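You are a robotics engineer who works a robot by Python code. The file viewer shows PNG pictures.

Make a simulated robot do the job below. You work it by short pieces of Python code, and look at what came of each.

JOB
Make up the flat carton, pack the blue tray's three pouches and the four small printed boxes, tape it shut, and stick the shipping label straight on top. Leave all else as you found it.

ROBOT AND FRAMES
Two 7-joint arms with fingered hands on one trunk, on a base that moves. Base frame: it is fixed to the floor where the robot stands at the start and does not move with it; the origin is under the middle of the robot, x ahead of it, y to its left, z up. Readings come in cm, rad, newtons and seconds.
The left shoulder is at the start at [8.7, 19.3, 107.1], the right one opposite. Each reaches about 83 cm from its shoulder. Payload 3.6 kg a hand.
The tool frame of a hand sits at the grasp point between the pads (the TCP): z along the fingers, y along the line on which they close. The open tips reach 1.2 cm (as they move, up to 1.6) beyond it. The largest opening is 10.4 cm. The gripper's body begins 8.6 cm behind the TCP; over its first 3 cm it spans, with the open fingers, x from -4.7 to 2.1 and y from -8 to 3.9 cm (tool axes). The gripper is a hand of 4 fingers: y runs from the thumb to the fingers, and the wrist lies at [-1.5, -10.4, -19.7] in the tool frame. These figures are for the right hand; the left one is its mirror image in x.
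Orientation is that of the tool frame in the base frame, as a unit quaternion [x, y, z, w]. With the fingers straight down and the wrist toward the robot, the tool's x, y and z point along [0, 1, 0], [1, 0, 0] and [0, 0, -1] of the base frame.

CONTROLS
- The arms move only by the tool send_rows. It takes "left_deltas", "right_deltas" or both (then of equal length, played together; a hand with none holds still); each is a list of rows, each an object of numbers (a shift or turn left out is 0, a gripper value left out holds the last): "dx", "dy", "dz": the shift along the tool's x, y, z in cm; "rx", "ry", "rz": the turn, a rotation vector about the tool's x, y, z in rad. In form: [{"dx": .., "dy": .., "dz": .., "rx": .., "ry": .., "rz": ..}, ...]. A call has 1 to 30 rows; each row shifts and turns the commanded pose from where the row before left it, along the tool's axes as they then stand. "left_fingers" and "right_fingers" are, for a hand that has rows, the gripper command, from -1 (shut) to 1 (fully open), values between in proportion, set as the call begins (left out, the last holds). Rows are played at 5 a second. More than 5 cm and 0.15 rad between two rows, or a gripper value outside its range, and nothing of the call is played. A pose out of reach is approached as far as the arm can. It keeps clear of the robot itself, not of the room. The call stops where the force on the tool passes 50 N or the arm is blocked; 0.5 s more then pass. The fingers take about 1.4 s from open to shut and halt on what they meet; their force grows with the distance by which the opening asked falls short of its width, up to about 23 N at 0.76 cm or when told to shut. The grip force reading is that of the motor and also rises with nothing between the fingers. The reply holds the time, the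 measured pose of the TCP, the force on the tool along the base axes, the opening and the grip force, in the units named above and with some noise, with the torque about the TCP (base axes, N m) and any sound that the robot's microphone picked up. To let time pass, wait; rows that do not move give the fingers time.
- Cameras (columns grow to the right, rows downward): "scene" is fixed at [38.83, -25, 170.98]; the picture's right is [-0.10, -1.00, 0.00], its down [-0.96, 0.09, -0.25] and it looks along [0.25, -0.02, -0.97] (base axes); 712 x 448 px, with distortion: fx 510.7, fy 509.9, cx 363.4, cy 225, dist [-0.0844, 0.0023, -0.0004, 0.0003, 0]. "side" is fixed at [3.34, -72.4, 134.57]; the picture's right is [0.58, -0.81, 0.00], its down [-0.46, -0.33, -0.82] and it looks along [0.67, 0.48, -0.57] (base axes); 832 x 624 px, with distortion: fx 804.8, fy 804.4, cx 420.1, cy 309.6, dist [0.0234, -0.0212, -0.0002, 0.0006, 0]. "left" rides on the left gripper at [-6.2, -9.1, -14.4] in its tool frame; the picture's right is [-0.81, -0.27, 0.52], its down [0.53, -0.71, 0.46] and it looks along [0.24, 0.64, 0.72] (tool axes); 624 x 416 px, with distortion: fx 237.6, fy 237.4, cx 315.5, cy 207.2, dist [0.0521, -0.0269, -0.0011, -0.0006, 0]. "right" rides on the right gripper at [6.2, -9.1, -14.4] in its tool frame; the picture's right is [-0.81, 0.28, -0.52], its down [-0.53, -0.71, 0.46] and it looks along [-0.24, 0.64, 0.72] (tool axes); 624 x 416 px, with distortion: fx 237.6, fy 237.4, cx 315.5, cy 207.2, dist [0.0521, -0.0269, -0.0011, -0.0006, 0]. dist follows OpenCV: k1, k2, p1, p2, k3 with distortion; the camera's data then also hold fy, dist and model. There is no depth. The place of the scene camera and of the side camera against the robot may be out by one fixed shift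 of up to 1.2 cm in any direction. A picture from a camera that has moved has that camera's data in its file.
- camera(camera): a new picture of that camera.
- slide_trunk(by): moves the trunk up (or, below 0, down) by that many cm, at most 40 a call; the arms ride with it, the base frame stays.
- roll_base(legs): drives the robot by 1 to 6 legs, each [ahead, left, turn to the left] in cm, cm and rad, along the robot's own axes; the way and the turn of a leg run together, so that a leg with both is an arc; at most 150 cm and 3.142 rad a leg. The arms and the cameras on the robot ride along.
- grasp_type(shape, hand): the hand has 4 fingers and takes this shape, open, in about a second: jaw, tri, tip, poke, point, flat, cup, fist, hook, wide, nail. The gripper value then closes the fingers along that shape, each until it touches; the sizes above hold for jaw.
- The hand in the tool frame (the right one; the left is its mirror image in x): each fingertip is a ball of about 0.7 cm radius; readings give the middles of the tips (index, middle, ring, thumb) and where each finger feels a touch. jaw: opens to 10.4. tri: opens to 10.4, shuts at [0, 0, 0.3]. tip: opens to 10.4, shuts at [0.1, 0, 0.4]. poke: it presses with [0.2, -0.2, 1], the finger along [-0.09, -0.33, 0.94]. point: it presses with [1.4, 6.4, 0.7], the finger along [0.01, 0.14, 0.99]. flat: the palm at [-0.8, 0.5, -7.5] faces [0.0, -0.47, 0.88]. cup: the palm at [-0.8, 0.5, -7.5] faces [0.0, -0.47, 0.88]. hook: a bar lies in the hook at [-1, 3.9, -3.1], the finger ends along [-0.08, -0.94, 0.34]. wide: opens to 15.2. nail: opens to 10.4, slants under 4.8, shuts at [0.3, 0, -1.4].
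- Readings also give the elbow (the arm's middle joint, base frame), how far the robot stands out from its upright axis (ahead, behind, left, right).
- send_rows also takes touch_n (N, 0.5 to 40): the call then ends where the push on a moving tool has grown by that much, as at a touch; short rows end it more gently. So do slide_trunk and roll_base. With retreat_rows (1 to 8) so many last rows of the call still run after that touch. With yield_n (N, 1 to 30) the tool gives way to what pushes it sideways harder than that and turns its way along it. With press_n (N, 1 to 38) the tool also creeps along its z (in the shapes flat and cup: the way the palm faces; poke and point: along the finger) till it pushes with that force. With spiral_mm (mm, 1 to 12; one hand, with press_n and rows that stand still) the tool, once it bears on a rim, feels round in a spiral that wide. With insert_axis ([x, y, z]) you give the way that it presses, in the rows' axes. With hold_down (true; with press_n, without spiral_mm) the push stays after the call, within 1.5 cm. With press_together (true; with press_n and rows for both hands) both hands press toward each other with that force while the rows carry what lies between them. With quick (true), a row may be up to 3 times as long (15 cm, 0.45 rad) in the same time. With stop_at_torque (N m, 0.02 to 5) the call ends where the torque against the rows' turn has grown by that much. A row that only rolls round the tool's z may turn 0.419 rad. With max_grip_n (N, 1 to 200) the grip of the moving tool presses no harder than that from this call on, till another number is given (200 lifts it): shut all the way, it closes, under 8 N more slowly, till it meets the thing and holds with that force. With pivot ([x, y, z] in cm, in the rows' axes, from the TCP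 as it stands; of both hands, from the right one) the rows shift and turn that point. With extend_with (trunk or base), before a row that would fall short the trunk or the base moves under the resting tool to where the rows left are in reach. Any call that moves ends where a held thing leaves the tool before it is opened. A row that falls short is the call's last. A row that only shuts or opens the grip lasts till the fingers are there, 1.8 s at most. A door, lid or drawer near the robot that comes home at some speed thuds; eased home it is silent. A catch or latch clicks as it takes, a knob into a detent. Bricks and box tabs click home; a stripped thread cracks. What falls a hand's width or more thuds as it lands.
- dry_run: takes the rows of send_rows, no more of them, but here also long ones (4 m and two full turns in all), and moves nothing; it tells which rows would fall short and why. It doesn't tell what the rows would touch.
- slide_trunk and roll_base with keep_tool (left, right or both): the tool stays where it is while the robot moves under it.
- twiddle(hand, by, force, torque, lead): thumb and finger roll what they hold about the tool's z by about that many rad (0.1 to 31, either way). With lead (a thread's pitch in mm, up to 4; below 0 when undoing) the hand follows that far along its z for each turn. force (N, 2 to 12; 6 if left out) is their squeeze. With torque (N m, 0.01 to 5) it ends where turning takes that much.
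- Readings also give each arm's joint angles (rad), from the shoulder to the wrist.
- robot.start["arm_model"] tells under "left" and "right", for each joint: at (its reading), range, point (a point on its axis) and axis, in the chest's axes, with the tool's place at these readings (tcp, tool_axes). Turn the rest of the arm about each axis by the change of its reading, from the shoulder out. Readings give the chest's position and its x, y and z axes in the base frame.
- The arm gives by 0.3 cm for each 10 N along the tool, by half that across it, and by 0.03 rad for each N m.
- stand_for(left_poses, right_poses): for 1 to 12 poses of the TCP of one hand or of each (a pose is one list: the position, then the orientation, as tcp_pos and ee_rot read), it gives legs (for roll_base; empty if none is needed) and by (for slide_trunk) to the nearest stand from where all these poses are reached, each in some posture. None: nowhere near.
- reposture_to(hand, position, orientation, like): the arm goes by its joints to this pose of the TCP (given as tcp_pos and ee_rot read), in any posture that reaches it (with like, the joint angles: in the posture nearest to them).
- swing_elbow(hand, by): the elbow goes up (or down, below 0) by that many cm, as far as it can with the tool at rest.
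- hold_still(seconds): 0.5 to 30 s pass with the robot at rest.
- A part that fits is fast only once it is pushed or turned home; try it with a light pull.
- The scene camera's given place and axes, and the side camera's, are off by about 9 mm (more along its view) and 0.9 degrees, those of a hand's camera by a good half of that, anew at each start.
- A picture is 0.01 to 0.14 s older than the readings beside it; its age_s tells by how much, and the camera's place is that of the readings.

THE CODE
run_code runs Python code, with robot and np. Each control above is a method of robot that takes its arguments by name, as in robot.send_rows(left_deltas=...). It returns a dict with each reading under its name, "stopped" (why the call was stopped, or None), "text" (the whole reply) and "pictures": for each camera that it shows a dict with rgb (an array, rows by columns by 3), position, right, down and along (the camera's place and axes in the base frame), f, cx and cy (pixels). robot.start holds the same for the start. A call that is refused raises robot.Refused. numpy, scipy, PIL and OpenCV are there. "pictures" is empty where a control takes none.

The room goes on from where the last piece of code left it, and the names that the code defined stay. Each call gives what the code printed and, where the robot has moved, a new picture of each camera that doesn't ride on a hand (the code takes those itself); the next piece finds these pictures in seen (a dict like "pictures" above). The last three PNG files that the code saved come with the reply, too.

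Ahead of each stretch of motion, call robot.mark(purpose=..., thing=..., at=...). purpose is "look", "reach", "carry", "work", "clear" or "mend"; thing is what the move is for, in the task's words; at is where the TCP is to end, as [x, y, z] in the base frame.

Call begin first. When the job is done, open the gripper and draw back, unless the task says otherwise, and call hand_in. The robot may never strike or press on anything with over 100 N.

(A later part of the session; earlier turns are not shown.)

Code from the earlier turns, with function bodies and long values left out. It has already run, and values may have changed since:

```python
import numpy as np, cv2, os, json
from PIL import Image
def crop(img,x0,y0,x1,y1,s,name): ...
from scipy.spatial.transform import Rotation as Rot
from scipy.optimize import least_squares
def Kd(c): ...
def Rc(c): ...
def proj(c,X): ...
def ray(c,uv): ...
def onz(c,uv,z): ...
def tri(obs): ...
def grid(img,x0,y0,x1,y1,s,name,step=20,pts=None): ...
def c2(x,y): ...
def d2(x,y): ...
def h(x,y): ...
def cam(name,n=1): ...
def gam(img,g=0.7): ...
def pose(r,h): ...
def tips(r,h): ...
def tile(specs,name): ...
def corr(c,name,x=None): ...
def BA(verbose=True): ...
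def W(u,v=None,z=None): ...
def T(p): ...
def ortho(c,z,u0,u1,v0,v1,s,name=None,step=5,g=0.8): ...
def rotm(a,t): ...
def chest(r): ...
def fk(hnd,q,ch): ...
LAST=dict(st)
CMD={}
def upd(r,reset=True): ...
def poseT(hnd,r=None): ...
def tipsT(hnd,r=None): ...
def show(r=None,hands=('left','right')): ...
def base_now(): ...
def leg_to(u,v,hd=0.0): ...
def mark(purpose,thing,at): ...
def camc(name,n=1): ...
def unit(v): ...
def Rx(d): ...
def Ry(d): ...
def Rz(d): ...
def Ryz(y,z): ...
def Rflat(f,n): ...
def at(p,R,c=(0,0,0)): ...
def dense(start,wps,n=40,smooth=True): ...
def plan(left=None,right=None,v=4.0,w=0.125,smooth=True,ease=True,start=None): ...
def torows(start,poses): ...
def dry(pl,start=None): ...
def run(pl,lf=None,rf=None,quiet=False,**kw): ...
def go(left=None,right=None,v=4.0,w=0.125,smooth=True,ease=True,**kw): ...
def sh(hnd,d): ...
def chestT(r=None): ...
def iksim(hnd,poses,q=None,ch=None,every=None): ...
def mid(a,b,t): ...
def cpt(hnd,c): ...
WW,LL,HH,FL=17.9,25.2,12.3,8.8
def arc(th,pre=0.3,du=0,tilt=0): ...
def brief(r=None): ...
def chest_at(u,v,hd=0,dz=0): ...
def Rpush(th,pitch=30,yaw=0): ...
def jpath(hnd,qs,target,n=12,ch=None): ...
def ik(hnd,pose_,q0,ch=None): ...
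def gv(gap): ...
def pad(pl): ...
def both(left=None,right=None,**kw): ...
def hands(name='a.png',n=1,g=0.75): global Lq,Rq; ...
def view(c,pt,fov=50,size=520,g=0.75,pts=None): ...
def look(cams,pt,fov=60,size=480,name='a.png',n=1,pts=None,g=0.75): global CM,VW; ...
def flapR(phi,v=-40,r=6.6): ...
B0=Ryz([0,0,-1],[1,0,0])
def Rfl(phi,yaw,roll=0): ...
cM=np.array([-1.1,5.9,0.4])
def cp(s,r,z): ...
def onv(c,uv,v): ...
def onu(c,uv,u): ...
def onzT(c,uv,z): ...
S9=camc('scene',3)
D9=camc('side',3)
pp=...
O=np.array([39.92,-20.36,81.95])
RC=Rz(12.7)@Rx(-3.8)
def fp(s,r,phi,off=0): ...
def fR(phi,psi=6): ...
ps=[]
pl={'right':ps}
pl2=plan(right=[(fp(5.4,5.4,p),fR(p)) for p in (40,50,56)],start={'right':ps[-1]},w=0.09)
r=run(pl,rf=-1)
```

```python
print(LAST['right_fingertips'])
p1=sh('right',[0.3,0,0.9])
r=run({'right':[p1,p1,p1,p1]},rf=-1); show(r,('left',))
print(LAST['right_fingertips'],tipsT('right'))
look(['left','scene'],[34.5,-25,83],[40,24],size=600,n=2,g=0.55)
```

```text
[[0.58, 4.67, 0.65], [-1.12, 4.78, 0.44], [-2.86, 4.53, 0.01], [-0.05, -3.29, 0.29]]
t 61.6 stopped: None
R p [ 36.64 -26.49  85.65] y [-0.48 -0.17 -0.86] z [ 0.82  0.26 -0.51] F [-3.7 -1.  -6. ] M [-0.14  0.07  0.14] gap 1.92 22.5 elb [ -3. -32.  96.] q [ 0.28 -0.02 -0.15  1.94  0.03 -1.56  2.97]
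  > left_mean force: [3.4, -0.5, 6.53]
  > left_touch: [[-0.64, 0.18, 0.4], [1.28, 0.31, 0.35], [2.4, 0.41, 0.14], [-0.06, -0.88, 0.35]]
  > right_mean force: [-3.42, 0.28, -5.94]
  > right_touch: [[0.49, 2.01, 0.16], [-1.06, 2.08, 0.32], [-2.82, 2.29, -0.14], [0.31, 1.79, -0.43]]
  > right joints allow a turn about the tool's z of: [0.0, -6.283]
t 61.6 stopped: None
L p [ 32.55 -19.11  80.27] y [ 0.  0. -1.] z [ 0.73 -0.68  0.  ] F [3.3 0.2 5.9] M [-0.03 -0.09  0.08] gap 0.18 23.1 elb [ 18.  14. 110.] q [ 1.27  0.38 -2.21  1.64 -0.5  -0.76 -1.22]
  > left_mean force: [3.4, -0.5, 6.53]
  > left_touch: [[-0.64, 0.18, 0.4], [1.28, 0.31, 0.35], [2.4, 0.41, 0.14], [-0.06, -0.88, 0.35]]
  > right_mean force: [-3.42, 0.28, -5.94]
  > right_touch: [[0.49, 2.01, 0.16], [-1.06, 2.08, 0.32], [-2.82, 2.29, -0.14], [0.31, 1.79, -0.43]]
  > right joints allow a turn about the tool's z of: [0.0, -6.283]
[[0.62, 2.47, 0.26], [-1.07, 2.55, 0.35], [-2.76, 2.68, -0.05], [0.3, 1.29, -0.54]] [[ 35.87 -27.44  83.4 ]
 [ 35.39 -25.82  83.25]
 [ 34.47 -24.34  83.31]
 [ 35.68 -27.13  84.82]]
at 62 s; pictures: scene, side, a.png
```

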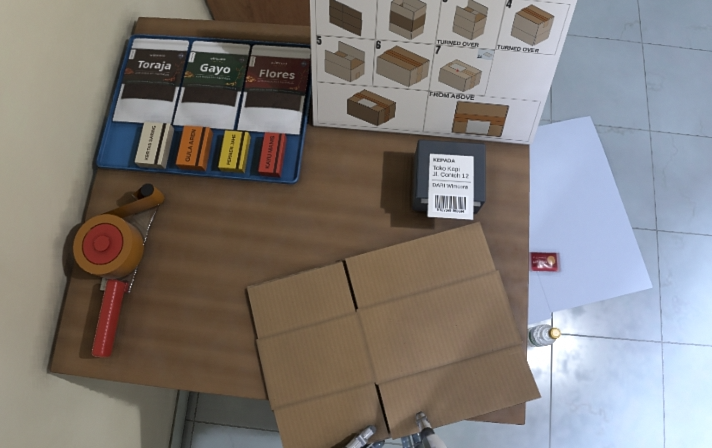

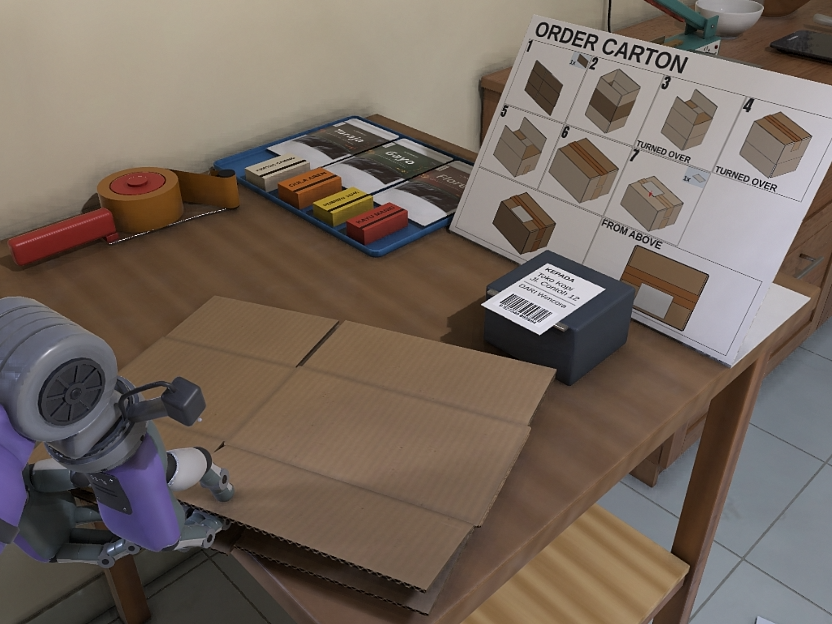

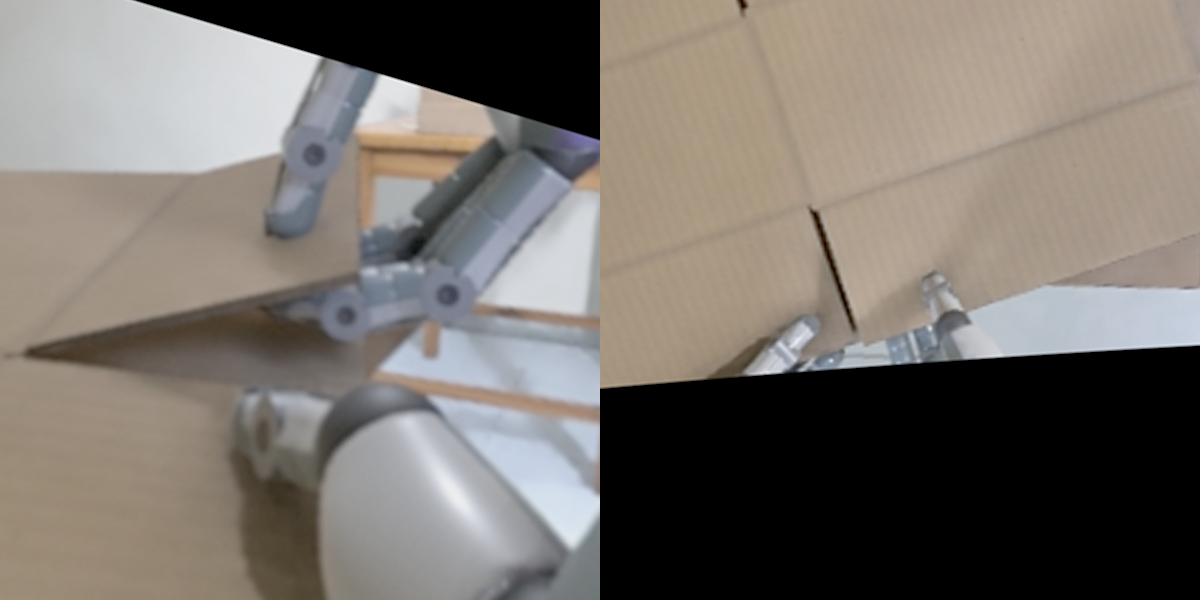

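```python
S9=camc('scene',2);D9=camc('side',2)
pp={'far slot outer':[(S9,(345.5,260)),(D9,(341,320))],'near slot inner':[(S9,(376.5,384)),(D9,(224,444))],'far right':[(S9,(481,223)),(D9,(555,369))],'far left':[(S9,(248,287)),(D9,(215,296))],
'toplong nr':[(S9,(541,397)),(D9,(428,587))],'rf near':[(S9,(521,346)),(D9,(480,525))]}
XX={k:T(tri(o)[0]) for k,o in pp.items()}; print(XX)
d=XX['far right']-XX['far left']; yaw=np.degrees(np.arctan2(d[0],-d[1])); roll=np.degrees(np.arcsin(d[2]/np.linalg.norm(d))); print(yaw,roll)
O=XX['near slot inner']-[0,0,0.25]; RC=Rz(yaw)@Rx(-roll)
cP=np.array([0.2,1.9,-0.05]); p0=poseT('right')[0]+poseT('right')[1]@cP; loc=RC.T@(p0-O); print(loc)
hv=RC@[0,1,0]
def bend(a,k=0.6):
    return at(O+Rot.from_rotvec(hv*np.radians(a)).apply(p0-O),Rot.from_rotvec(hv*np.radians(a*k)).as_matrix()@CMD['right'][1],cP)
pl=plan(right=[bend(12),bend(24),bend(36)],v=1.0,w=0.08); dry(pl); o=iksim('right',pl['right'],every=3)
pe=pl['right'][-1]
def pull(th,lat=1.0): return (pe[0]+Rz(yaw)@[0,lat*WW*(1-np.cos(np.radians(th))),WW*np.sin(np.radians(th))],pe[1])
for lat in(1,0):
    pl2=plan(right=[pull(t,lat) for t in(30,60,90,115)],start={'right':pe}); iksim('right',pl2['right'],o[-1][0],every=3); dry({'right':pl['right']+pl2['right']})
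```

```text
{'far slot outer': array([ 60.32, -13.1 ,  82.61]), 'near slot inner': array([ 40.06, -19.79,  82.22]), 'far right': array([ 68.16, -36.29,  84.02]), 'far left': array([54.78,  3.76, 80.68]), 'toplong nr': array([ 39.76, -45.83,  86.12]), 'rf near': array([ 47.85, -43.48,  83.77])}
18.474464201661704 4.531071033216792
[-6.37 -5.64  1.63]
every row is in reach
r 0 [ 0.31 -0.17 -0.04  1.92 -0.08 -1.62  2.83] err 0.0 elb [ -2. -28.  97.] wr [ 26. -28. 105.]
r 3 [ 0.52 -0.27 -0.01  1.77 -0.26 -1.89  2.8 ] err 0.0 elb [  4. -25.  99.] wr [ 32. -26. 109.]
r 5 [ 0.63 -0.3   0.03  1.65 -0.34 -1.98  2.79] err 0.0 elb [  7. -24. 101.] wr [ 35. -25. 111.]
r 0 [ 0.65 -0.34  0.05  1.68 -0.4  -2.01  2.75] err 0.5 elb [  8. -23. 102.] wr [ 35. -25. 112.]
r 3 [ 0.8  -0.4   0.06  1.84 -0.75 -2.01  2.56] err 17.8 elb [ 11. -21. 104.] wr [ 34. -25. 122.]
r 6 [ 0.85 -0.4  -0.15  1.86 -1.01 -2.01  2.56] err 33.0 elb [ 12. -21. 105.] wr [ 32. -19. 127.]
r 9 [ 0.77 -0.4  -0.43  1.71 -0.71 -2.01  3.  ] err 29.0 elb [ 10. -20. 104.] wr [ 30. -10. 122.]
r 10 [ 0.75 -0.4  -0.44  1.67 -0.67 -2.01  3.  ] err 28.0 elb [ 10. -20. 104.] wr [ 30.  -9. 120.]
right hand would fall short: row 8, 9, 10, 11, 12, 13, 14, 15 (row 8: joint 6 at its end (1 is at the shoulder); short by 3.7 cm and 0.0 rad; another posture of the arm reaches the last pose; with extend_with the robot looks for a place from which the rows are in reach)
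r 0 [ 0.66 -0.35  0.06  1.69 -0.41 -2.01  2.74] err 0.6 elb [  8. -23. 102.] wr [ 35. -25. 113.]
r 3 [ 0.93 -0.4   0.23  1.85 -0.9  -2.01  2.35] err 20.8 elb [ 14. -22. 107.] wr [ 35. -30. 125.]
r 5 [ 1.   -0.4   0.27  1.88 -1.03 -2.01  2.26] err 25.5 elb [ 16. -22. 108.] wr [ 34. -31. 128.]
right hand would fall short: row 8, 9, 10, 11 (row 8: the arm would meet the robot's body; short by 3.9 cm and 0.0 rad; another posture of the arm reaches the last pose; with extend_with the robot looks for a place from which the rows are in reach)
at 62 s; pictures: scene, side
```

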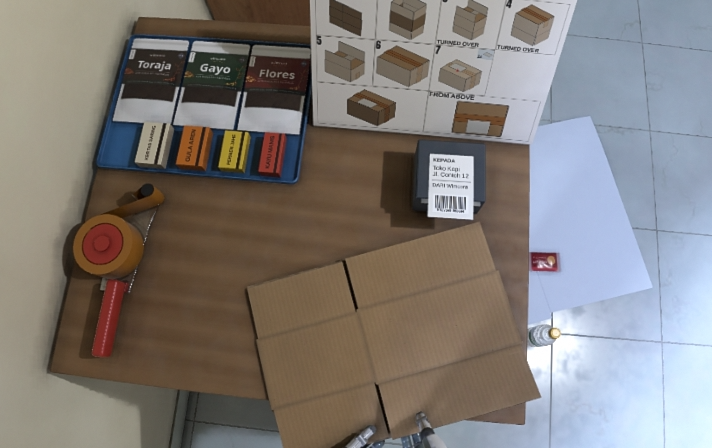

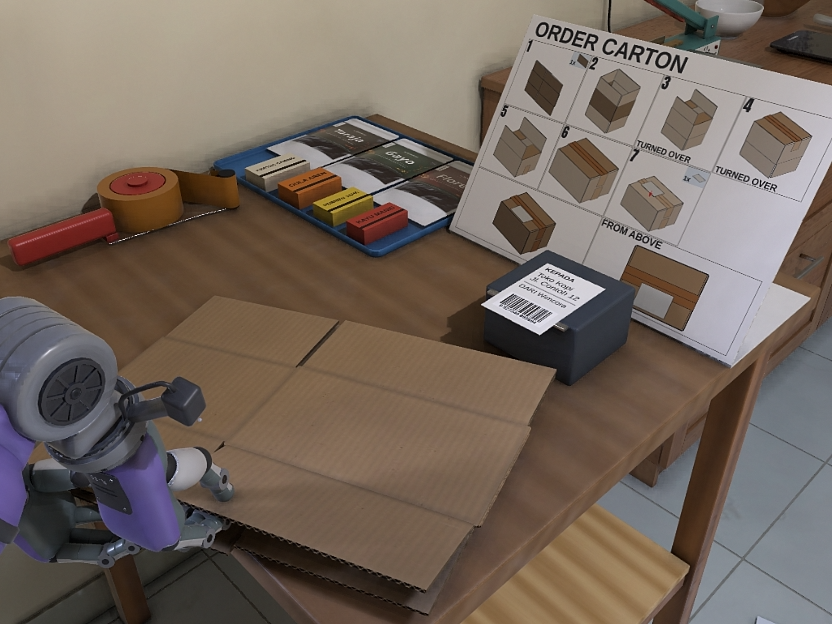

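```python
mark('work','flat carton',bend(38)[0])
Rr0=CMD['right'][1].copy()
def bend(a,k=0.55,dz=0,roll=0):
    return at(O+[0,0,dz]+Rot.from_rotvec(hv*np.radians(a)).apply(p0-O),Rot.from_rotvec(RC[:,0]*np.radians(roll)).as_matrix()@Rot.from_rotvec(hv*np.radians(a*k)).as_matrix()@Rr0,cP)
r=go(right=[bend(13),bend(26),bend(39)],v=1.0,w=0.08); show(r,('left',))
look(['left','scene'],[36,-25,84],[50,24],size=500,n=1,g=0.6,name='a.png')
r=go(right=[bend(29,0.6,-1.2,2)],v=0.7,w=0.05); show(r,('left',))
look(['left','scene'],[36,-25,84],[50,24],size=500,n=1,g=0.6,name='b.png')
print(LAST['right_fingertips'])
```

```text
t 63.3 stopped: None
R p [ 39.22 -25.26  88.68] y [-0.75 -0.24 -0.62] z [ 0.6   0.17 -0.78] F [-4.6 -0.4 -6.3] M [-0.09  0.09  0.19] gap 1.75 23.8 elb [  8. -27. 100.] q [ 0.64 -0.2  -0.07  1.66 -0.2  -2.    2.9 ]
  > left_touch: [[-0.61, 0.18, 0.3], [1.24, 0.26, 0.36], [2.31, 0.48, 0.13], [-0.12, -0.99, 0.4]]
  > right_touch: [[0.56, 1.98, 0.35], [-1.06, 2.06, 0.36], [-2.82, 2.25, -0.01], [0.35, 1.71, -0.36]]
  > right joints allow a turn about the tool's z of: [0.349, -6.283]
t 63.3 stopped: None
L p [ 32.8  -19.    80.28] y [ 0.  0. -1.] z [ 0.74 -0.68  0.  ] F [5.6 1.5 7.1] M [ 0.02 -0.09  0.09] gap 0.18 23.3 elb [ 18.  15. 110.] q [ 1.28  0.38 -2.21  1.64 -0.49 -0.76 -1.22]
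  > left_touch: [[-0.61, 0.18, 0.3], [1.24, 0.26, 0.36], [2.31, 0.48, 0.13], [-0.12, -0.99, 0.4]]
  > right_touch: [[0.56, 1.98, 0.35], [-1.06, 2.06, 0.36], [-2.82, 2.25, -0.01], [0.35, 1.71, -0.36]]
  > right joints allow a turn about the tool's z of: [0.349, -6.283]
t 64.8 stopped: None
R p [ 38.42 -25.82  87.13] y [-0.71 -0.22 -0.67] z [ 0.64  0.21 -0.74] F [-2.5 -2.9 -3.5] M [-0.14 -0.    0.18] gap 1.74 23.4 elb [  6. -30.  99.] q [ 0.55 -0.1  -0.13  1.72 -0.04 -1.93  2.98]
  > left_touch: [[-0.16, 0.17, 0.42], [1.23, 0.34, 0.43], [2.47, 0.34, 0.17], [-0.05, -0.99, 0.42]]
  > right_touch: [[0.51, 1.9, 0.28], [-1.17, 2.0, 0.25], [-2.88, 2.25, -0.07], [0.29, 1.69, -0.48]]
  > right joints allow a turn about the tool's z of: [0.349, -5.061]
t 64.8 stopped: None
L p [ 32.61 -18.87  80.11] y [ 0.  0. -1.] z [ 0.73 -0.68  0.  ] F [3.4 4.2 4.5] M [ 0.11 -0.08  0.04] gap 0.16 23.0 elb [ 18.  15. 110.] q [ 1.27  0.38 -2.21  1.64 -0.49 -0.76 -1.22]
  > left_touch: [[-0.16, 0.17, 0.42], [1.23, 0.34, 0.43], [2.47, 0.34, 0.17], [-0.05, -0.99, 0.42]]
  > right_touch: [[0.51, 1.9, 0.28], [-1.17, 2.0, 0.25], [-2.88, 2.25, -0.07], [0.29, 1.69, -0.48]]
  > right joints allow a turn about the tool's z of: [0.349, -5.061]
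[[0.58, 2.42, 0.33], [-1.15, 2.34, 0.4], [-2.62, 2.74, -0.01], [0.28, 1.19, -0.47]]
at 65 s; pictures: scene, side, a.png, b.png
```

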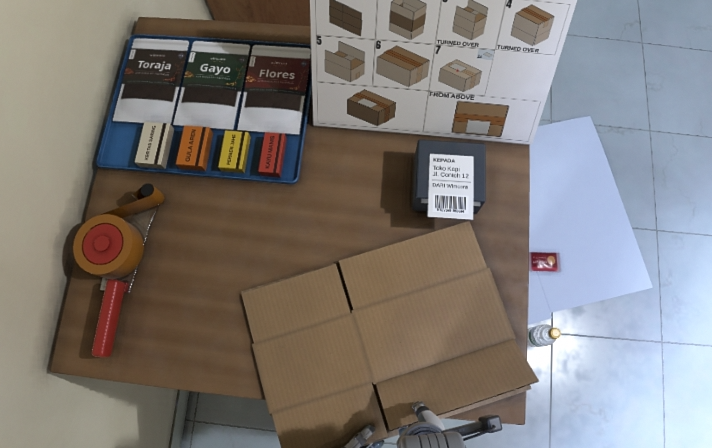

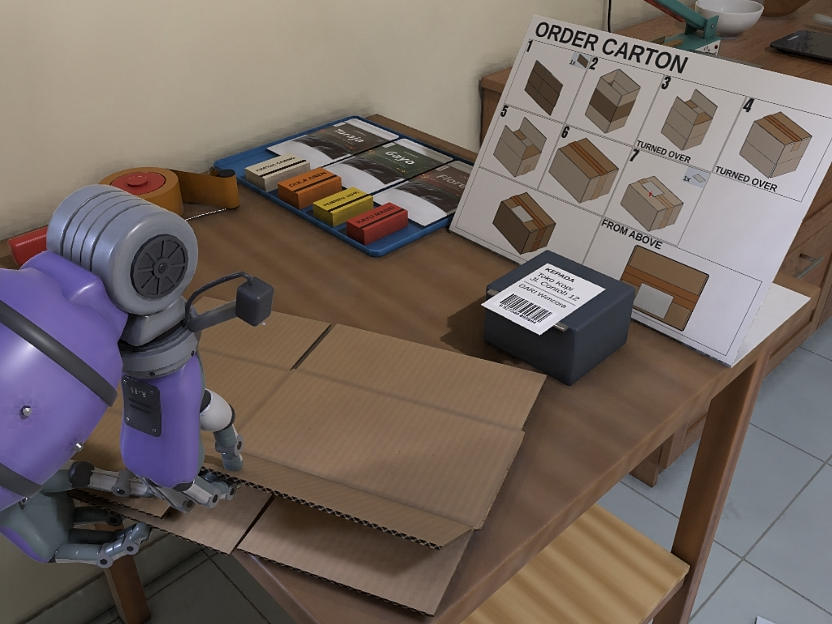

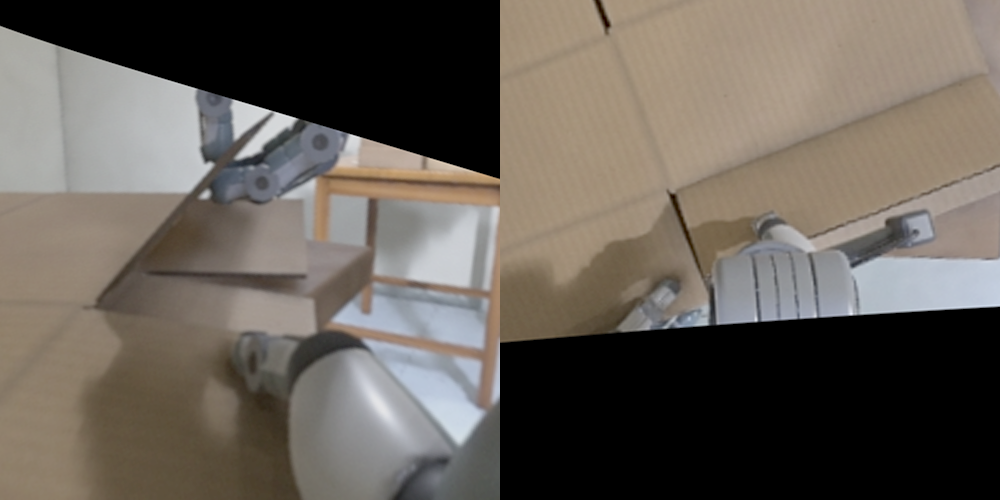

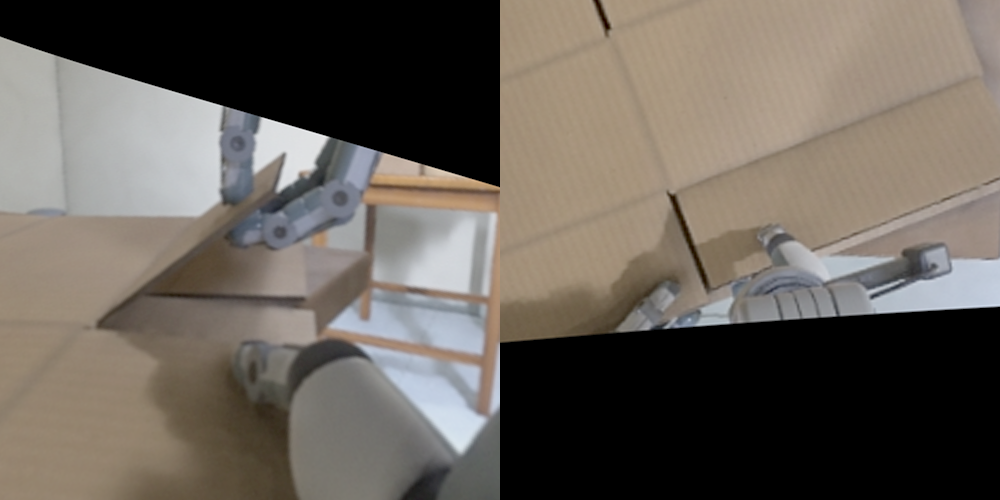

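```python
S9=camc('scene',2);D9=camc('side',2)
a=onzT(S9,(373.5,383),81.3); b=onzT(S9,(338.5,263),81.6); print(a,b)
yaw=np.degrees(np.arctan2(b[1]-a[1],b[0]-a[0])); print(yaw)
mark('carry','flat carton',sh('left',[-2.5,0,0])[0])
r=go(left=[sh('left',[-2.5,0,0.1])],right=[sh('right',[-2.7,-0.2,-0.2])],v=1.5,quiet=True); brief()
O=np.array([a[0]-2.5,a[1],0]); ev=Rz(yaw)@[0,-1,0]; eu=Rz(yaw)@[1,0,0]
RL3=Ryz([0,0,-1],Rz(-21)@[1,0,0])
tg=(cp(4.0,6.3,80.3),RL3); print(tg[0],CMD['left'][0])
mark('reach','flat carton',tg[0])
p_=CMD['left']
pl=plan(left=[(cp(-0.5,6.6,80.3),mid(p_[1],RL3,0.5)),tg],v=1.5,w=0.08); pl['left']=[p_]+pl['left']; dry(pl)
r=run(pl,lf=gv(1.5)); show(r,('right',))
print(tipsT('left'))
look(['left','scene','side'],[33,-25,83],[55,24,22],size=480,n=1,g=0.6,name='a.png')
```

```text
[ 40.14 -19.29  81.3 ] [ 60.04 -11.94  81.6 ]
20.286429150337696
t 65.9 FL [1.4 2.3 2.3] FR [-2.  -1.9 -4.4] L [[-0.94, 0.19, 0.39], [1.26, 0.25, 0.35], [2.36, 0.31, 0.34], [-0.19, -1.07, 0.35]] R [[0.55, 2.03, 0.4], [-1.08, 1.97, 0.27], [-2.73, 2.13, -0.16], [0.27, 1.77, -0.41]] None []
[ 33.12 -25.23  80.3 ] [ 29.8  -19.    80.25]
every row is in reach
t 68.5 stopped: None
L p [ 33.17 -25.3   80.18] y [-0.  0. -1.] z [ 0.94 -0.35 -0.  ] F [-0.6  0.3  0.1] M [-0.04 -0.01 -0.04] gap 1.52 0.0 elb [ 15.   5. 105.] q [ 1.06  0.09 -1.98  1.44 -0.26 -1.13 -1.32]
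  > right_touch: [[0.61, 1.88, 0.18], [-1.15, 1.89, 0.24], [-2.66, 1.78, -0.22], [0.18, 1.8, -0.26]]
  > left joints allow a turn about the tool's z of: [1.047, -0.873]
t 68.5 stopped: None
R p [ 35.67 -26.01  86.89] y [-0.71 -0.2  -0.68] z [ 0.64  0.21 -0.74] F [ 0.6  1.  -0.6] M [-0.08 -0.07  0.01] gap 1.66 23.5 elb [  3. -30.  98.] q [ 0.47 -0.08 -0.15  1.83 -0.02 -1.95  3.  ]
  > right_touch: [[0.61, 1.88, 0.18], [-1.15, 1.89, 0.24], [-2.66, 1.78, -0.22], [0.18, 1.8, -0.26]]
  > left joints allow a turn about the tool's z of: [1.047, -0.873]
[[ 33.76 -24.83  78.67]
 [ 33.14 -26.47  78.75]
 [ 32.41 -27.86  78.67]
 [ 33.51 -25.41  81.8 ]]
at 69 s; pictures: scene, side, a.png
```

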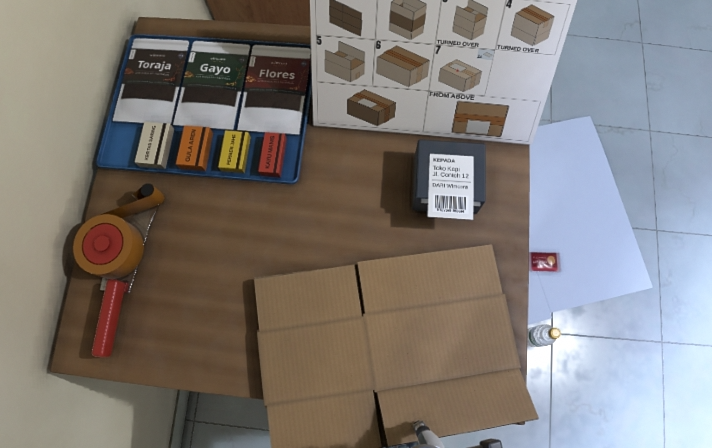

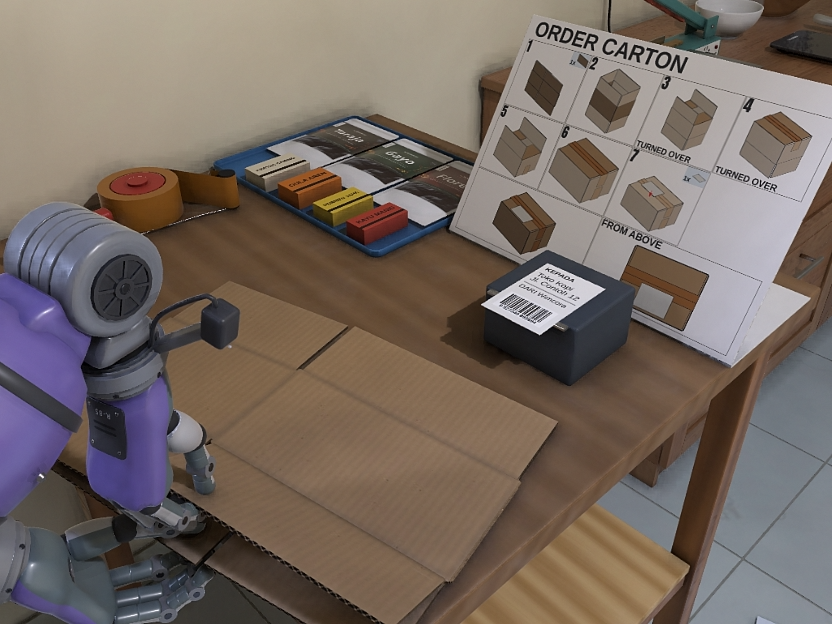

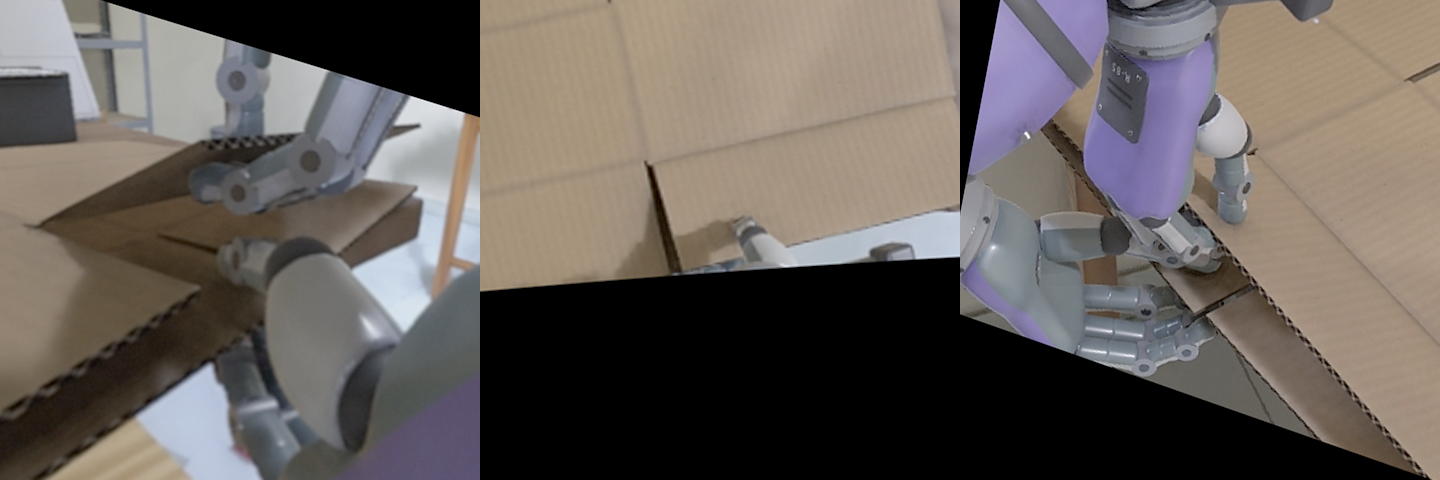

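```python
p_=(np.array([33.15,-24.4,80.2]),RL3)
r=run({'left':[p_]},quiet=True)
r=run({'left':[p_]},lf=-1); show(r,('right',))
print(LAST['left_fingertips'])
S9=camc('scene',3);D9=camc('side',3)
tile([(gam(S9['rgb'],0.7),240,235,545,448,2.6,20,None),(gam(D9['rgb'],0.7),190,270,570,624,1.6,20,None)],'a.png')
look(['left'],[33,-22,83],[90],size=600,n=2,g=0.6,name='b.png')
```

```text
t 70.7 stopped: None
L p [ 33.27 -24.44  80.11] y [ 0.  0. -1.] z [ 0.94 -0.35 -0.  ] F [ 0.2 -0.6  1.4] M [ 0.11 -0.03  0.02] gap 0.0 23.6 elb [ 16.   6. 105.] q [ 1.07  0.11 -1.99  1.46 -0.26 -1.13 -1.32]
  > left_mean force: [0.27, -0.37, 0.63]
  > left_touch: [[-0.49, -0.25, 0.25], [1.17, -0.22, 0.17], [2.88, -0.12, 0.12], [0.07, -0.62, 0.22]]
  > right_mean force: [-0.07, 0.44, -0.9]
  > right_touch: [[0.63, 1.98, 0.19], [-1.07, 1.87, 0.13], [-2.7, 1.89, -0.25], [0.1, 1.79, -0.38]]
  > left joints allow a turn about the tool's z of: [1.222, -0.873]
t 70.7 stopped: None
R p [ 35.65 -25.99  86.85] y [-0.71 -0.2  -0.68] z [ 0.64  0.21 -0.74] F [-0.5  1.3 -0.7] M [-0.09 -0.04  0.  ] gap 1.72 23.3 elb [  3. -30.  98.] q [ 0.47 -0.08 -0.15  1.83 -0.02 -1.95  3.  ]
  > left_mean force: [0.27, -0.37, 0.63]
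  > left_touch: [[-0.49, -0.25, 0.25], [1.17, -0.22, 0.17], [2.88, -0.12, 0.12], [0.07, -0.62, 0.22]]
  > right_mean force: [-0.07, 0.44, -0.9]
  > right_touch: [[0.63, 1.98, 0.19], [-1.07, 1.87, 0.13], [-2.7, 1.89, -0.25], [0.1, 1.79, -0.38]]
  > left joints allow a turn about the tool's z of: [1.222, -0.873]
[[-0.45, 0.12, 0.31], [1.02, 0.42, 0.17], [2.79, 0.39, 0.08], [0.12, -0.97, 0.16]]
at 71 s; pictures: scene, side, a.png, b.png
```

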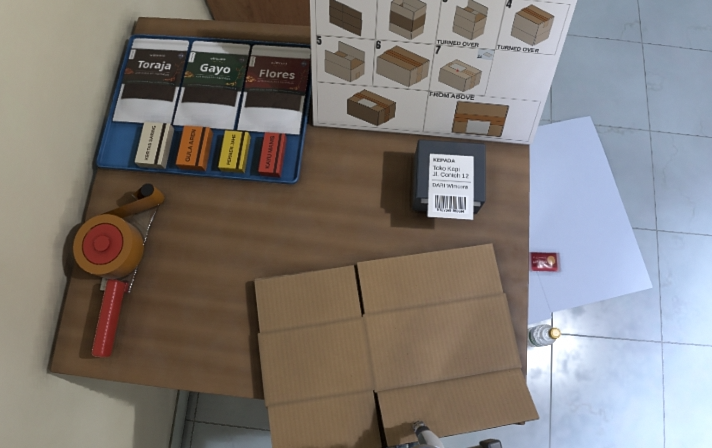

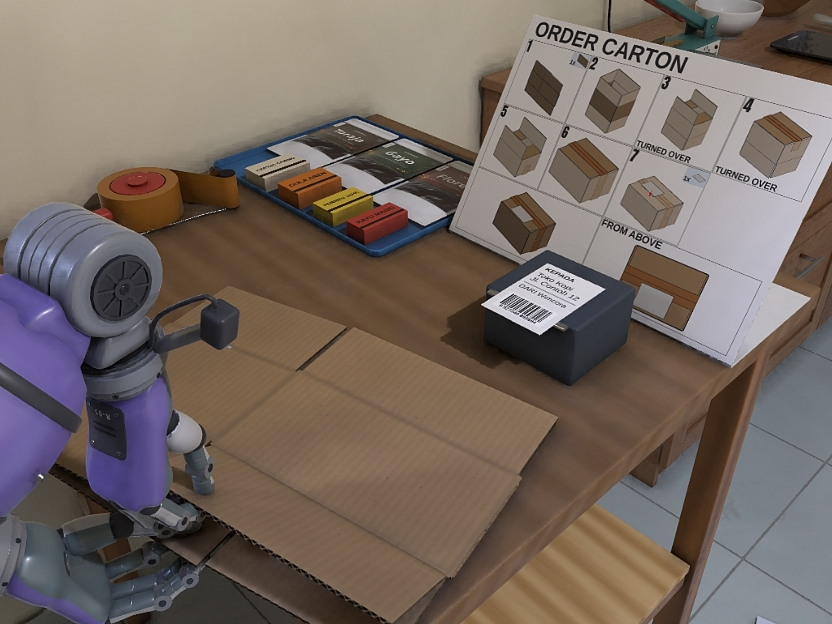

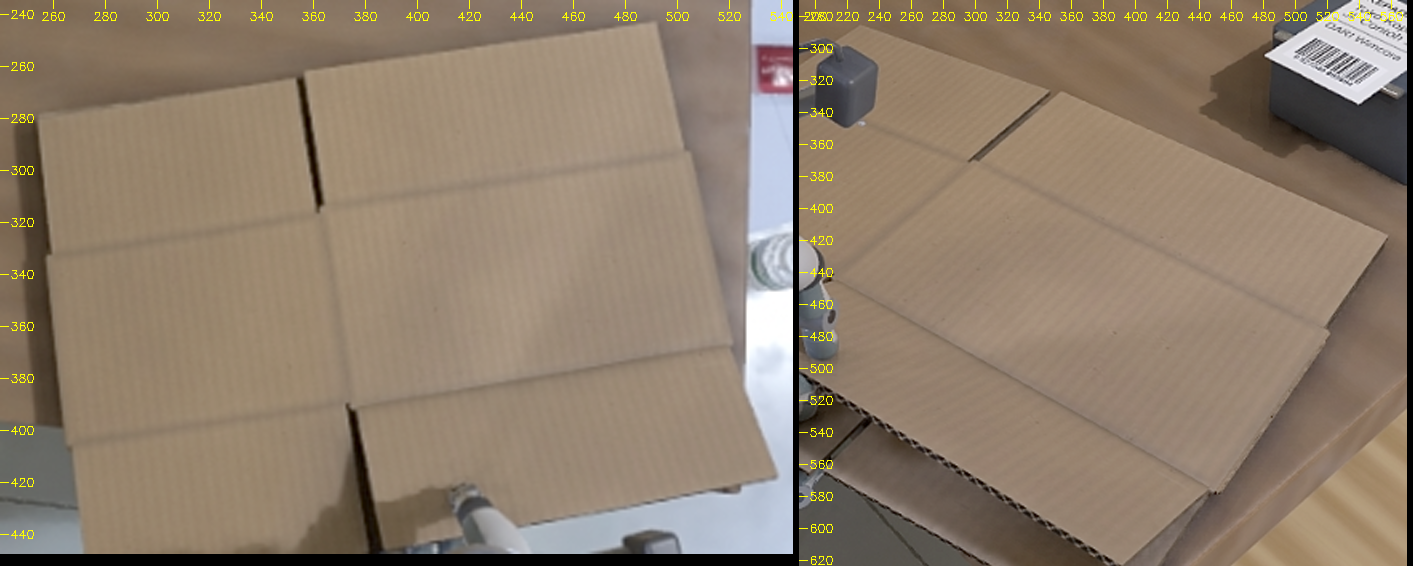

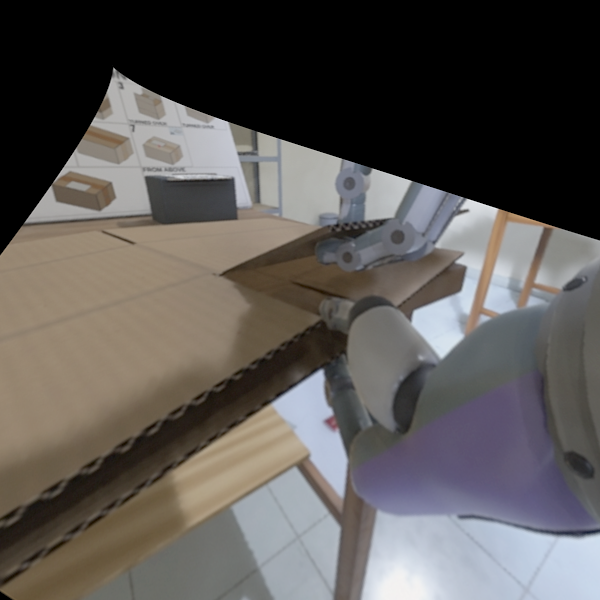

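```python
def carton(pos,R,th,fa=None):
    # frame: X tube axis from first hinge plane, Y along panel A, Z inward from A. fa: outward flap angles, keys 'An','Af',...
    fa=fa or {}; t=np.radians(th); c=[np.zeros(3),np.array([0,LL,0.]),None,np.array([0,-WW*np.cos(t),WW*np.sin(t)])]; c[2]=c[1]+c[3]
    ex=np.array([1.,0,0]); pts={}; segs=[]
    for i in range(4):
        pts['c%dn'%i]=c[i]; pts['c%df'%i]=c[i]+HH*ex
    for i,nm in enumerate('ABCD'):
        a,b=c[i],c[(i+1)%4]; d=unit(b-a); no=np.cross(d,ex); 
        segs+=[(a,b),(a+HH*ex,b+HH*ex),(a,a+HH*ex)]
        for e,sg,x0 in(('n',-1,0),('f',1,HH)):
            ph=np.radians(fa.get(nm+e,0)); f=FL*(sg*ex*np.cos(ph)+no*np.sin(ph)); a2,b2=a+0.3*d+x0*ex,b-0.3*d+x0*ex
            pts[nm+e+'0']=a2+f; pts[nm+e+'1']=b2+f; segs+=[(a2,a2+f),(a2+f,b2+f),(b2,b2+f)]
    return {k:pos+R@v for k,v in pts.items()},[(pos+R@a,pos+R@b) for a,b in segs]
def overlay(c,segs,g=0.75,s=1.5,box=None):
    im=cv2.resize(gam(c['rgb'],g),None,fx=s,fy=s,interpolation=cv2.INTER_CUBIC)
    for a,b in segs:
        Xw=W(np.linspace(a,b,8)); Y=(Xw-c['position'])@Rc(c).T
        if (Y[:,2]<1).any() or (np.hypot(Y[:,0],Y[:,1])>1.7*Y[:,2]).any(): continue
        uv=(proj(c,Xw)+.5)*s-.5; cv2.polylines(im,[np.round(uv*8).astype(np.int32)],False,(0,255,0),1,cv2.LINE_AA,3)
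    if box: im=im[int(box[1]*s):int(box[3]*s),int(box[0]*s):int(box[2]*s)]
    return im
def hcat(ims,name):
    H=max(i.shape[0] for i in ims); Image.fromarray(np.hstack([np.pad(i,((0,H-i.shape[0]),(0,4),(0,0))) for i in ims])).save(name)
def cfit(obs,pos,R,th,fa,free,prior=None):
    def un(x): return x[:3],Rot.from_rotvec(x[3:6]).as_matrix()@R,x[6],{**fa,**dict(zip(free,x[7:]))}
    def res(x):
        p,_=carton(*un(x)); r=[proj(c,W(p[k]))[0]-uv for c,k,uv in obs]
        r.append((x[7:]-[fa.get(k,0) for k in free])/60); r.append([(x[6]-th)/60])
        if prior: r.append(np.atleast_1d(prior(p,*un(x))))
        return np.concatenate(r)
    s=least_squares(res,np.r_[pos,0,0,0,th,[fa.get(k,0) for k in free]],loss='soft_l1'); o=un(s.x)
    print('pos',o[0],'ypr',Rot.from_matrix(o[1]).as_euler('ZYX',degrees=True),'theta %.1f'%o[2],{k:round(float(v),1) for k,v in o[3].items()},'res',np.abs(s.fun[:2*len(obs)]).reshape(-1,2).max(1).round(1))
    return o
obs=[(S9,'c2n',(374,390)),(D9,'c2n',(209,444)),(S9,'c2f',(362.5,315)),(D9,'c2f',(298,371)),(S9,'c3n',(521,367)),(D9,'c3n',(452,577)),(S9,'c3f',(505,293)),(D9,'c3f',(521,476)),
(S9,'c1n',(265,406)),(S9,'c1f',(257.5,332)),(S9,'Cn1',(538,418)),(D9,'Cn1',(395,624)),(S9,'Cf1',(492,243.5)),(D9,'Cf1',(557,418)),(S9,'Bf0',(254.5,279)),(D9,'Bf0',(228,286)),(D9,'An0',(200,566))]
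CT=cfit(obs,np.array([40,-27,80.5]),Rz(12),4,{'Cn':25},['Cn','An'])
for k in('left','right'):
    p,R=poseT(k); print(k,CT[1].T@(p+R@({'left':[0.1,-0.4,0.2],'right':cP}[k])-CT[0]))
pR,RR=CMD['right']; pP=pR+RR@cP; hv=Rz(12)@[0,1,0]
for dv,dpitch,dyaw in((1,-26,0),(3,-26,10),(6,-26,15)):
    R2=Rz(dyaw)@Rot.from_rotvec(hv*np.radians(dpitch)).as_matrix()@RR
    pl=plan(right=[at(pP+[0.3,dv*0.2,6],mid(RR,R2,0.6),cP),at(pP+[0.5,dv,17],R2,cP)],v=2); print(dv,dpitch,dyaw); dry(pl)
```

```text
pos [ 40.65 -26.51  80.57] ypr [12.57 -0.4   3.55] theta 5.3 {'Cn': 25.7, 'An': 4.9} res [0.2 2.5 0.6 0.9 2.2 0.6 0.4 0.9 1.3 0.5 2.8 0.9 1.4 0.2 1.8 0.3 3.5]
left [-6.64  3.43 -0.23]
right [-6.15  1.62  4.98]
1 -26 0
right hand would fall short: row 9, 10 (row 9: the arm would meet the robot's body; short by 0.5 cm and 0.0 rad; another posture of the arm reaches the last pose; with extend_with the robot looks for a place from which the rows are in reach)
3 -26 10
right hand would fall short: row 11 (row 11: joint 6, 7 at its end (1 is at the shoulder); short by 0.9 cm and 0.0 rad; another posture of the arm reaches the last pose; with extend_with the robot looks for a place from which the rows are in reach)
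6 -26 15
every row is in reach
at 71 s; pictures: scene, side
```

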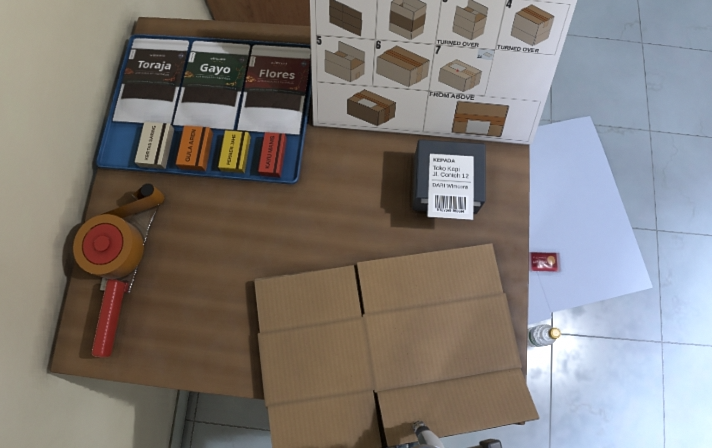

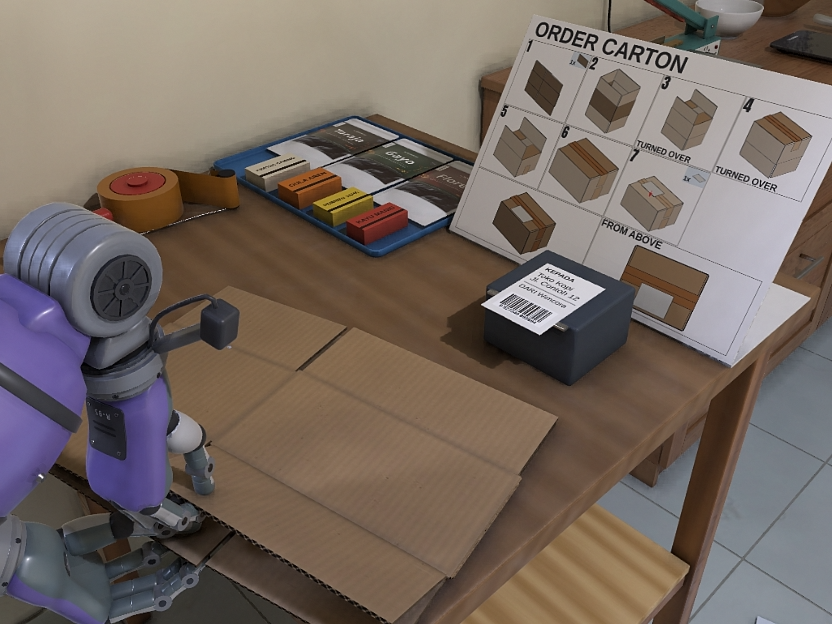

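```python
cands={}
for dv,dpitch,dyaw,droll in((4,-26,4,12),(6,-24,4,15),(6,-28,0,20),(3,-28,0,10)):
    R2=Rz(dyaw)@Rot.from_rotvec(Rz(12)@[1,0,0]*np.radians(-droll)).as_matrix()@Rot.from_rotvec(hv*np.radians(dpitch)).as_matrix()@RR
    wps=[at(pP+[0.3,dv*0.15,6],mid(RR,R2,0.55),cP),at(pP+[0.3,dv,16.5],R2,cP)]
    pl=plan(right=wps,v=2); print(dv,dpitch,dyaw,droll); dry(pl); cands[(dv,dpitch,dyaw,droll)]=wps
```

```text
4 -26 4 12
every row is in reach
6 -24 4 15
every row is in reach
6 -28 0 20
every row is in reach
3 -28 0 10
every row is in reach
at 71 s; pictures: scene, side
```

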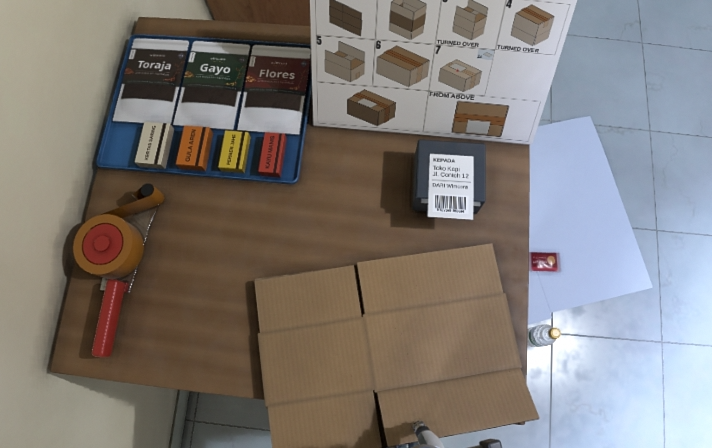

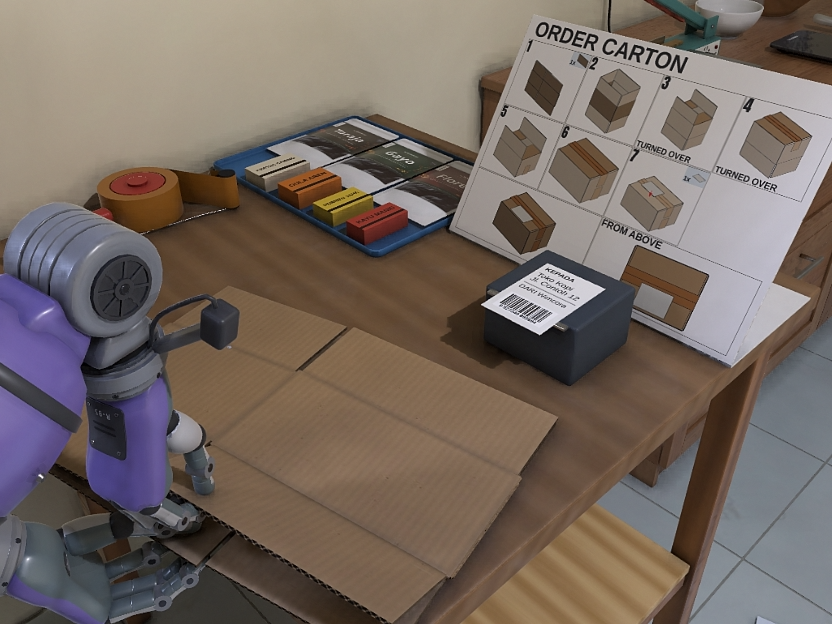

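```python
R2=Rot.from_rotvec(Rz(12)@[1,0,0]*np.radians(-12)).as_matrix()@Rot.from_rotvec(hv*np.radians(-24)).as_matrix()@RR
w1=at(pP+[0.3,1.0,8],mid(RR,R2,0.6),cP); w2=at(pP+[-0.5,5,16.5],R2,cP)
mark('work','flat carton',w2[0])
r=go(right=[w1],v=1.5); show(r,('left',)); print(LAST['right_fingertips'])
look(['left'],[36,-24,86],[90],size=500,g=0.6,name='b.png')
```

```text
off right [-0.39  0.02  0.11] 0.005
t 72.4 stopped: None
R p [ 35.33 -24.77  95.13] y [-0.5  -0.27 -0.82] z [ 0.81  0.18 -0.56] F [-3.2 -0.4 -3. ] M [-0.04  0.17  0.03] gap 1.82 23.2 elb [  1. -30.  98.] q [ 0.42 -0.08 -0.28  2.13 -0.17 -1.96  3.  ]
  > left_touch: [[-0.43, -0.37, 0.36], [1.21, -0.23, 0.2], [2.76, -0.04, 0.07], [0.0, -0.76, 0.21]]
  > right_touch: [[0.58, 2.22, 0.23], [-1.05, 1.79, 0.13], [-2.66, 1.37, -0.17], [0.19, 1.95, -0.6]]
  > right joints allow a turn about the tool's z of: [0.175, -5.061]
t 72.4 stopped: None
L p [ 33.3  -24.45  80.14] y [ 0.    0.01 -1.  ] z [ 0.94 -0.35  0.  ] F [ 3.2 -0.9  3.7] M [ 0.18 -0.03 -0.02] gap 0.0 22.8 elb [ 15.   6. 105.] q [ 1.07  0.11 -1.99  1.46 -0.26 -1.14 -1.32]
  > left_touch: [[-0.43, -0.37, 0.36], [1.21, -0.23, 0.2], [2.76, -0.04, 0.07], [0.0, -0.76, 0.21]]
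  > right_touch: [[0.58, 2.22, 0.23], [-1.05, 1.79, 0.13], [-2.66, 1.37, -0.17], [0.19, 1.95, -0.6]]
  > right joints allow a turn about the tool's z of: [0.175, -5.061]
[[0.52, 2.74, 0.39], [-1.14, 2.18, 0.27], [-2.84, 2.0, -0.09], [0.28, 1.46, -0.66]]
at 72 s; pictures: scene, side, b.png
```

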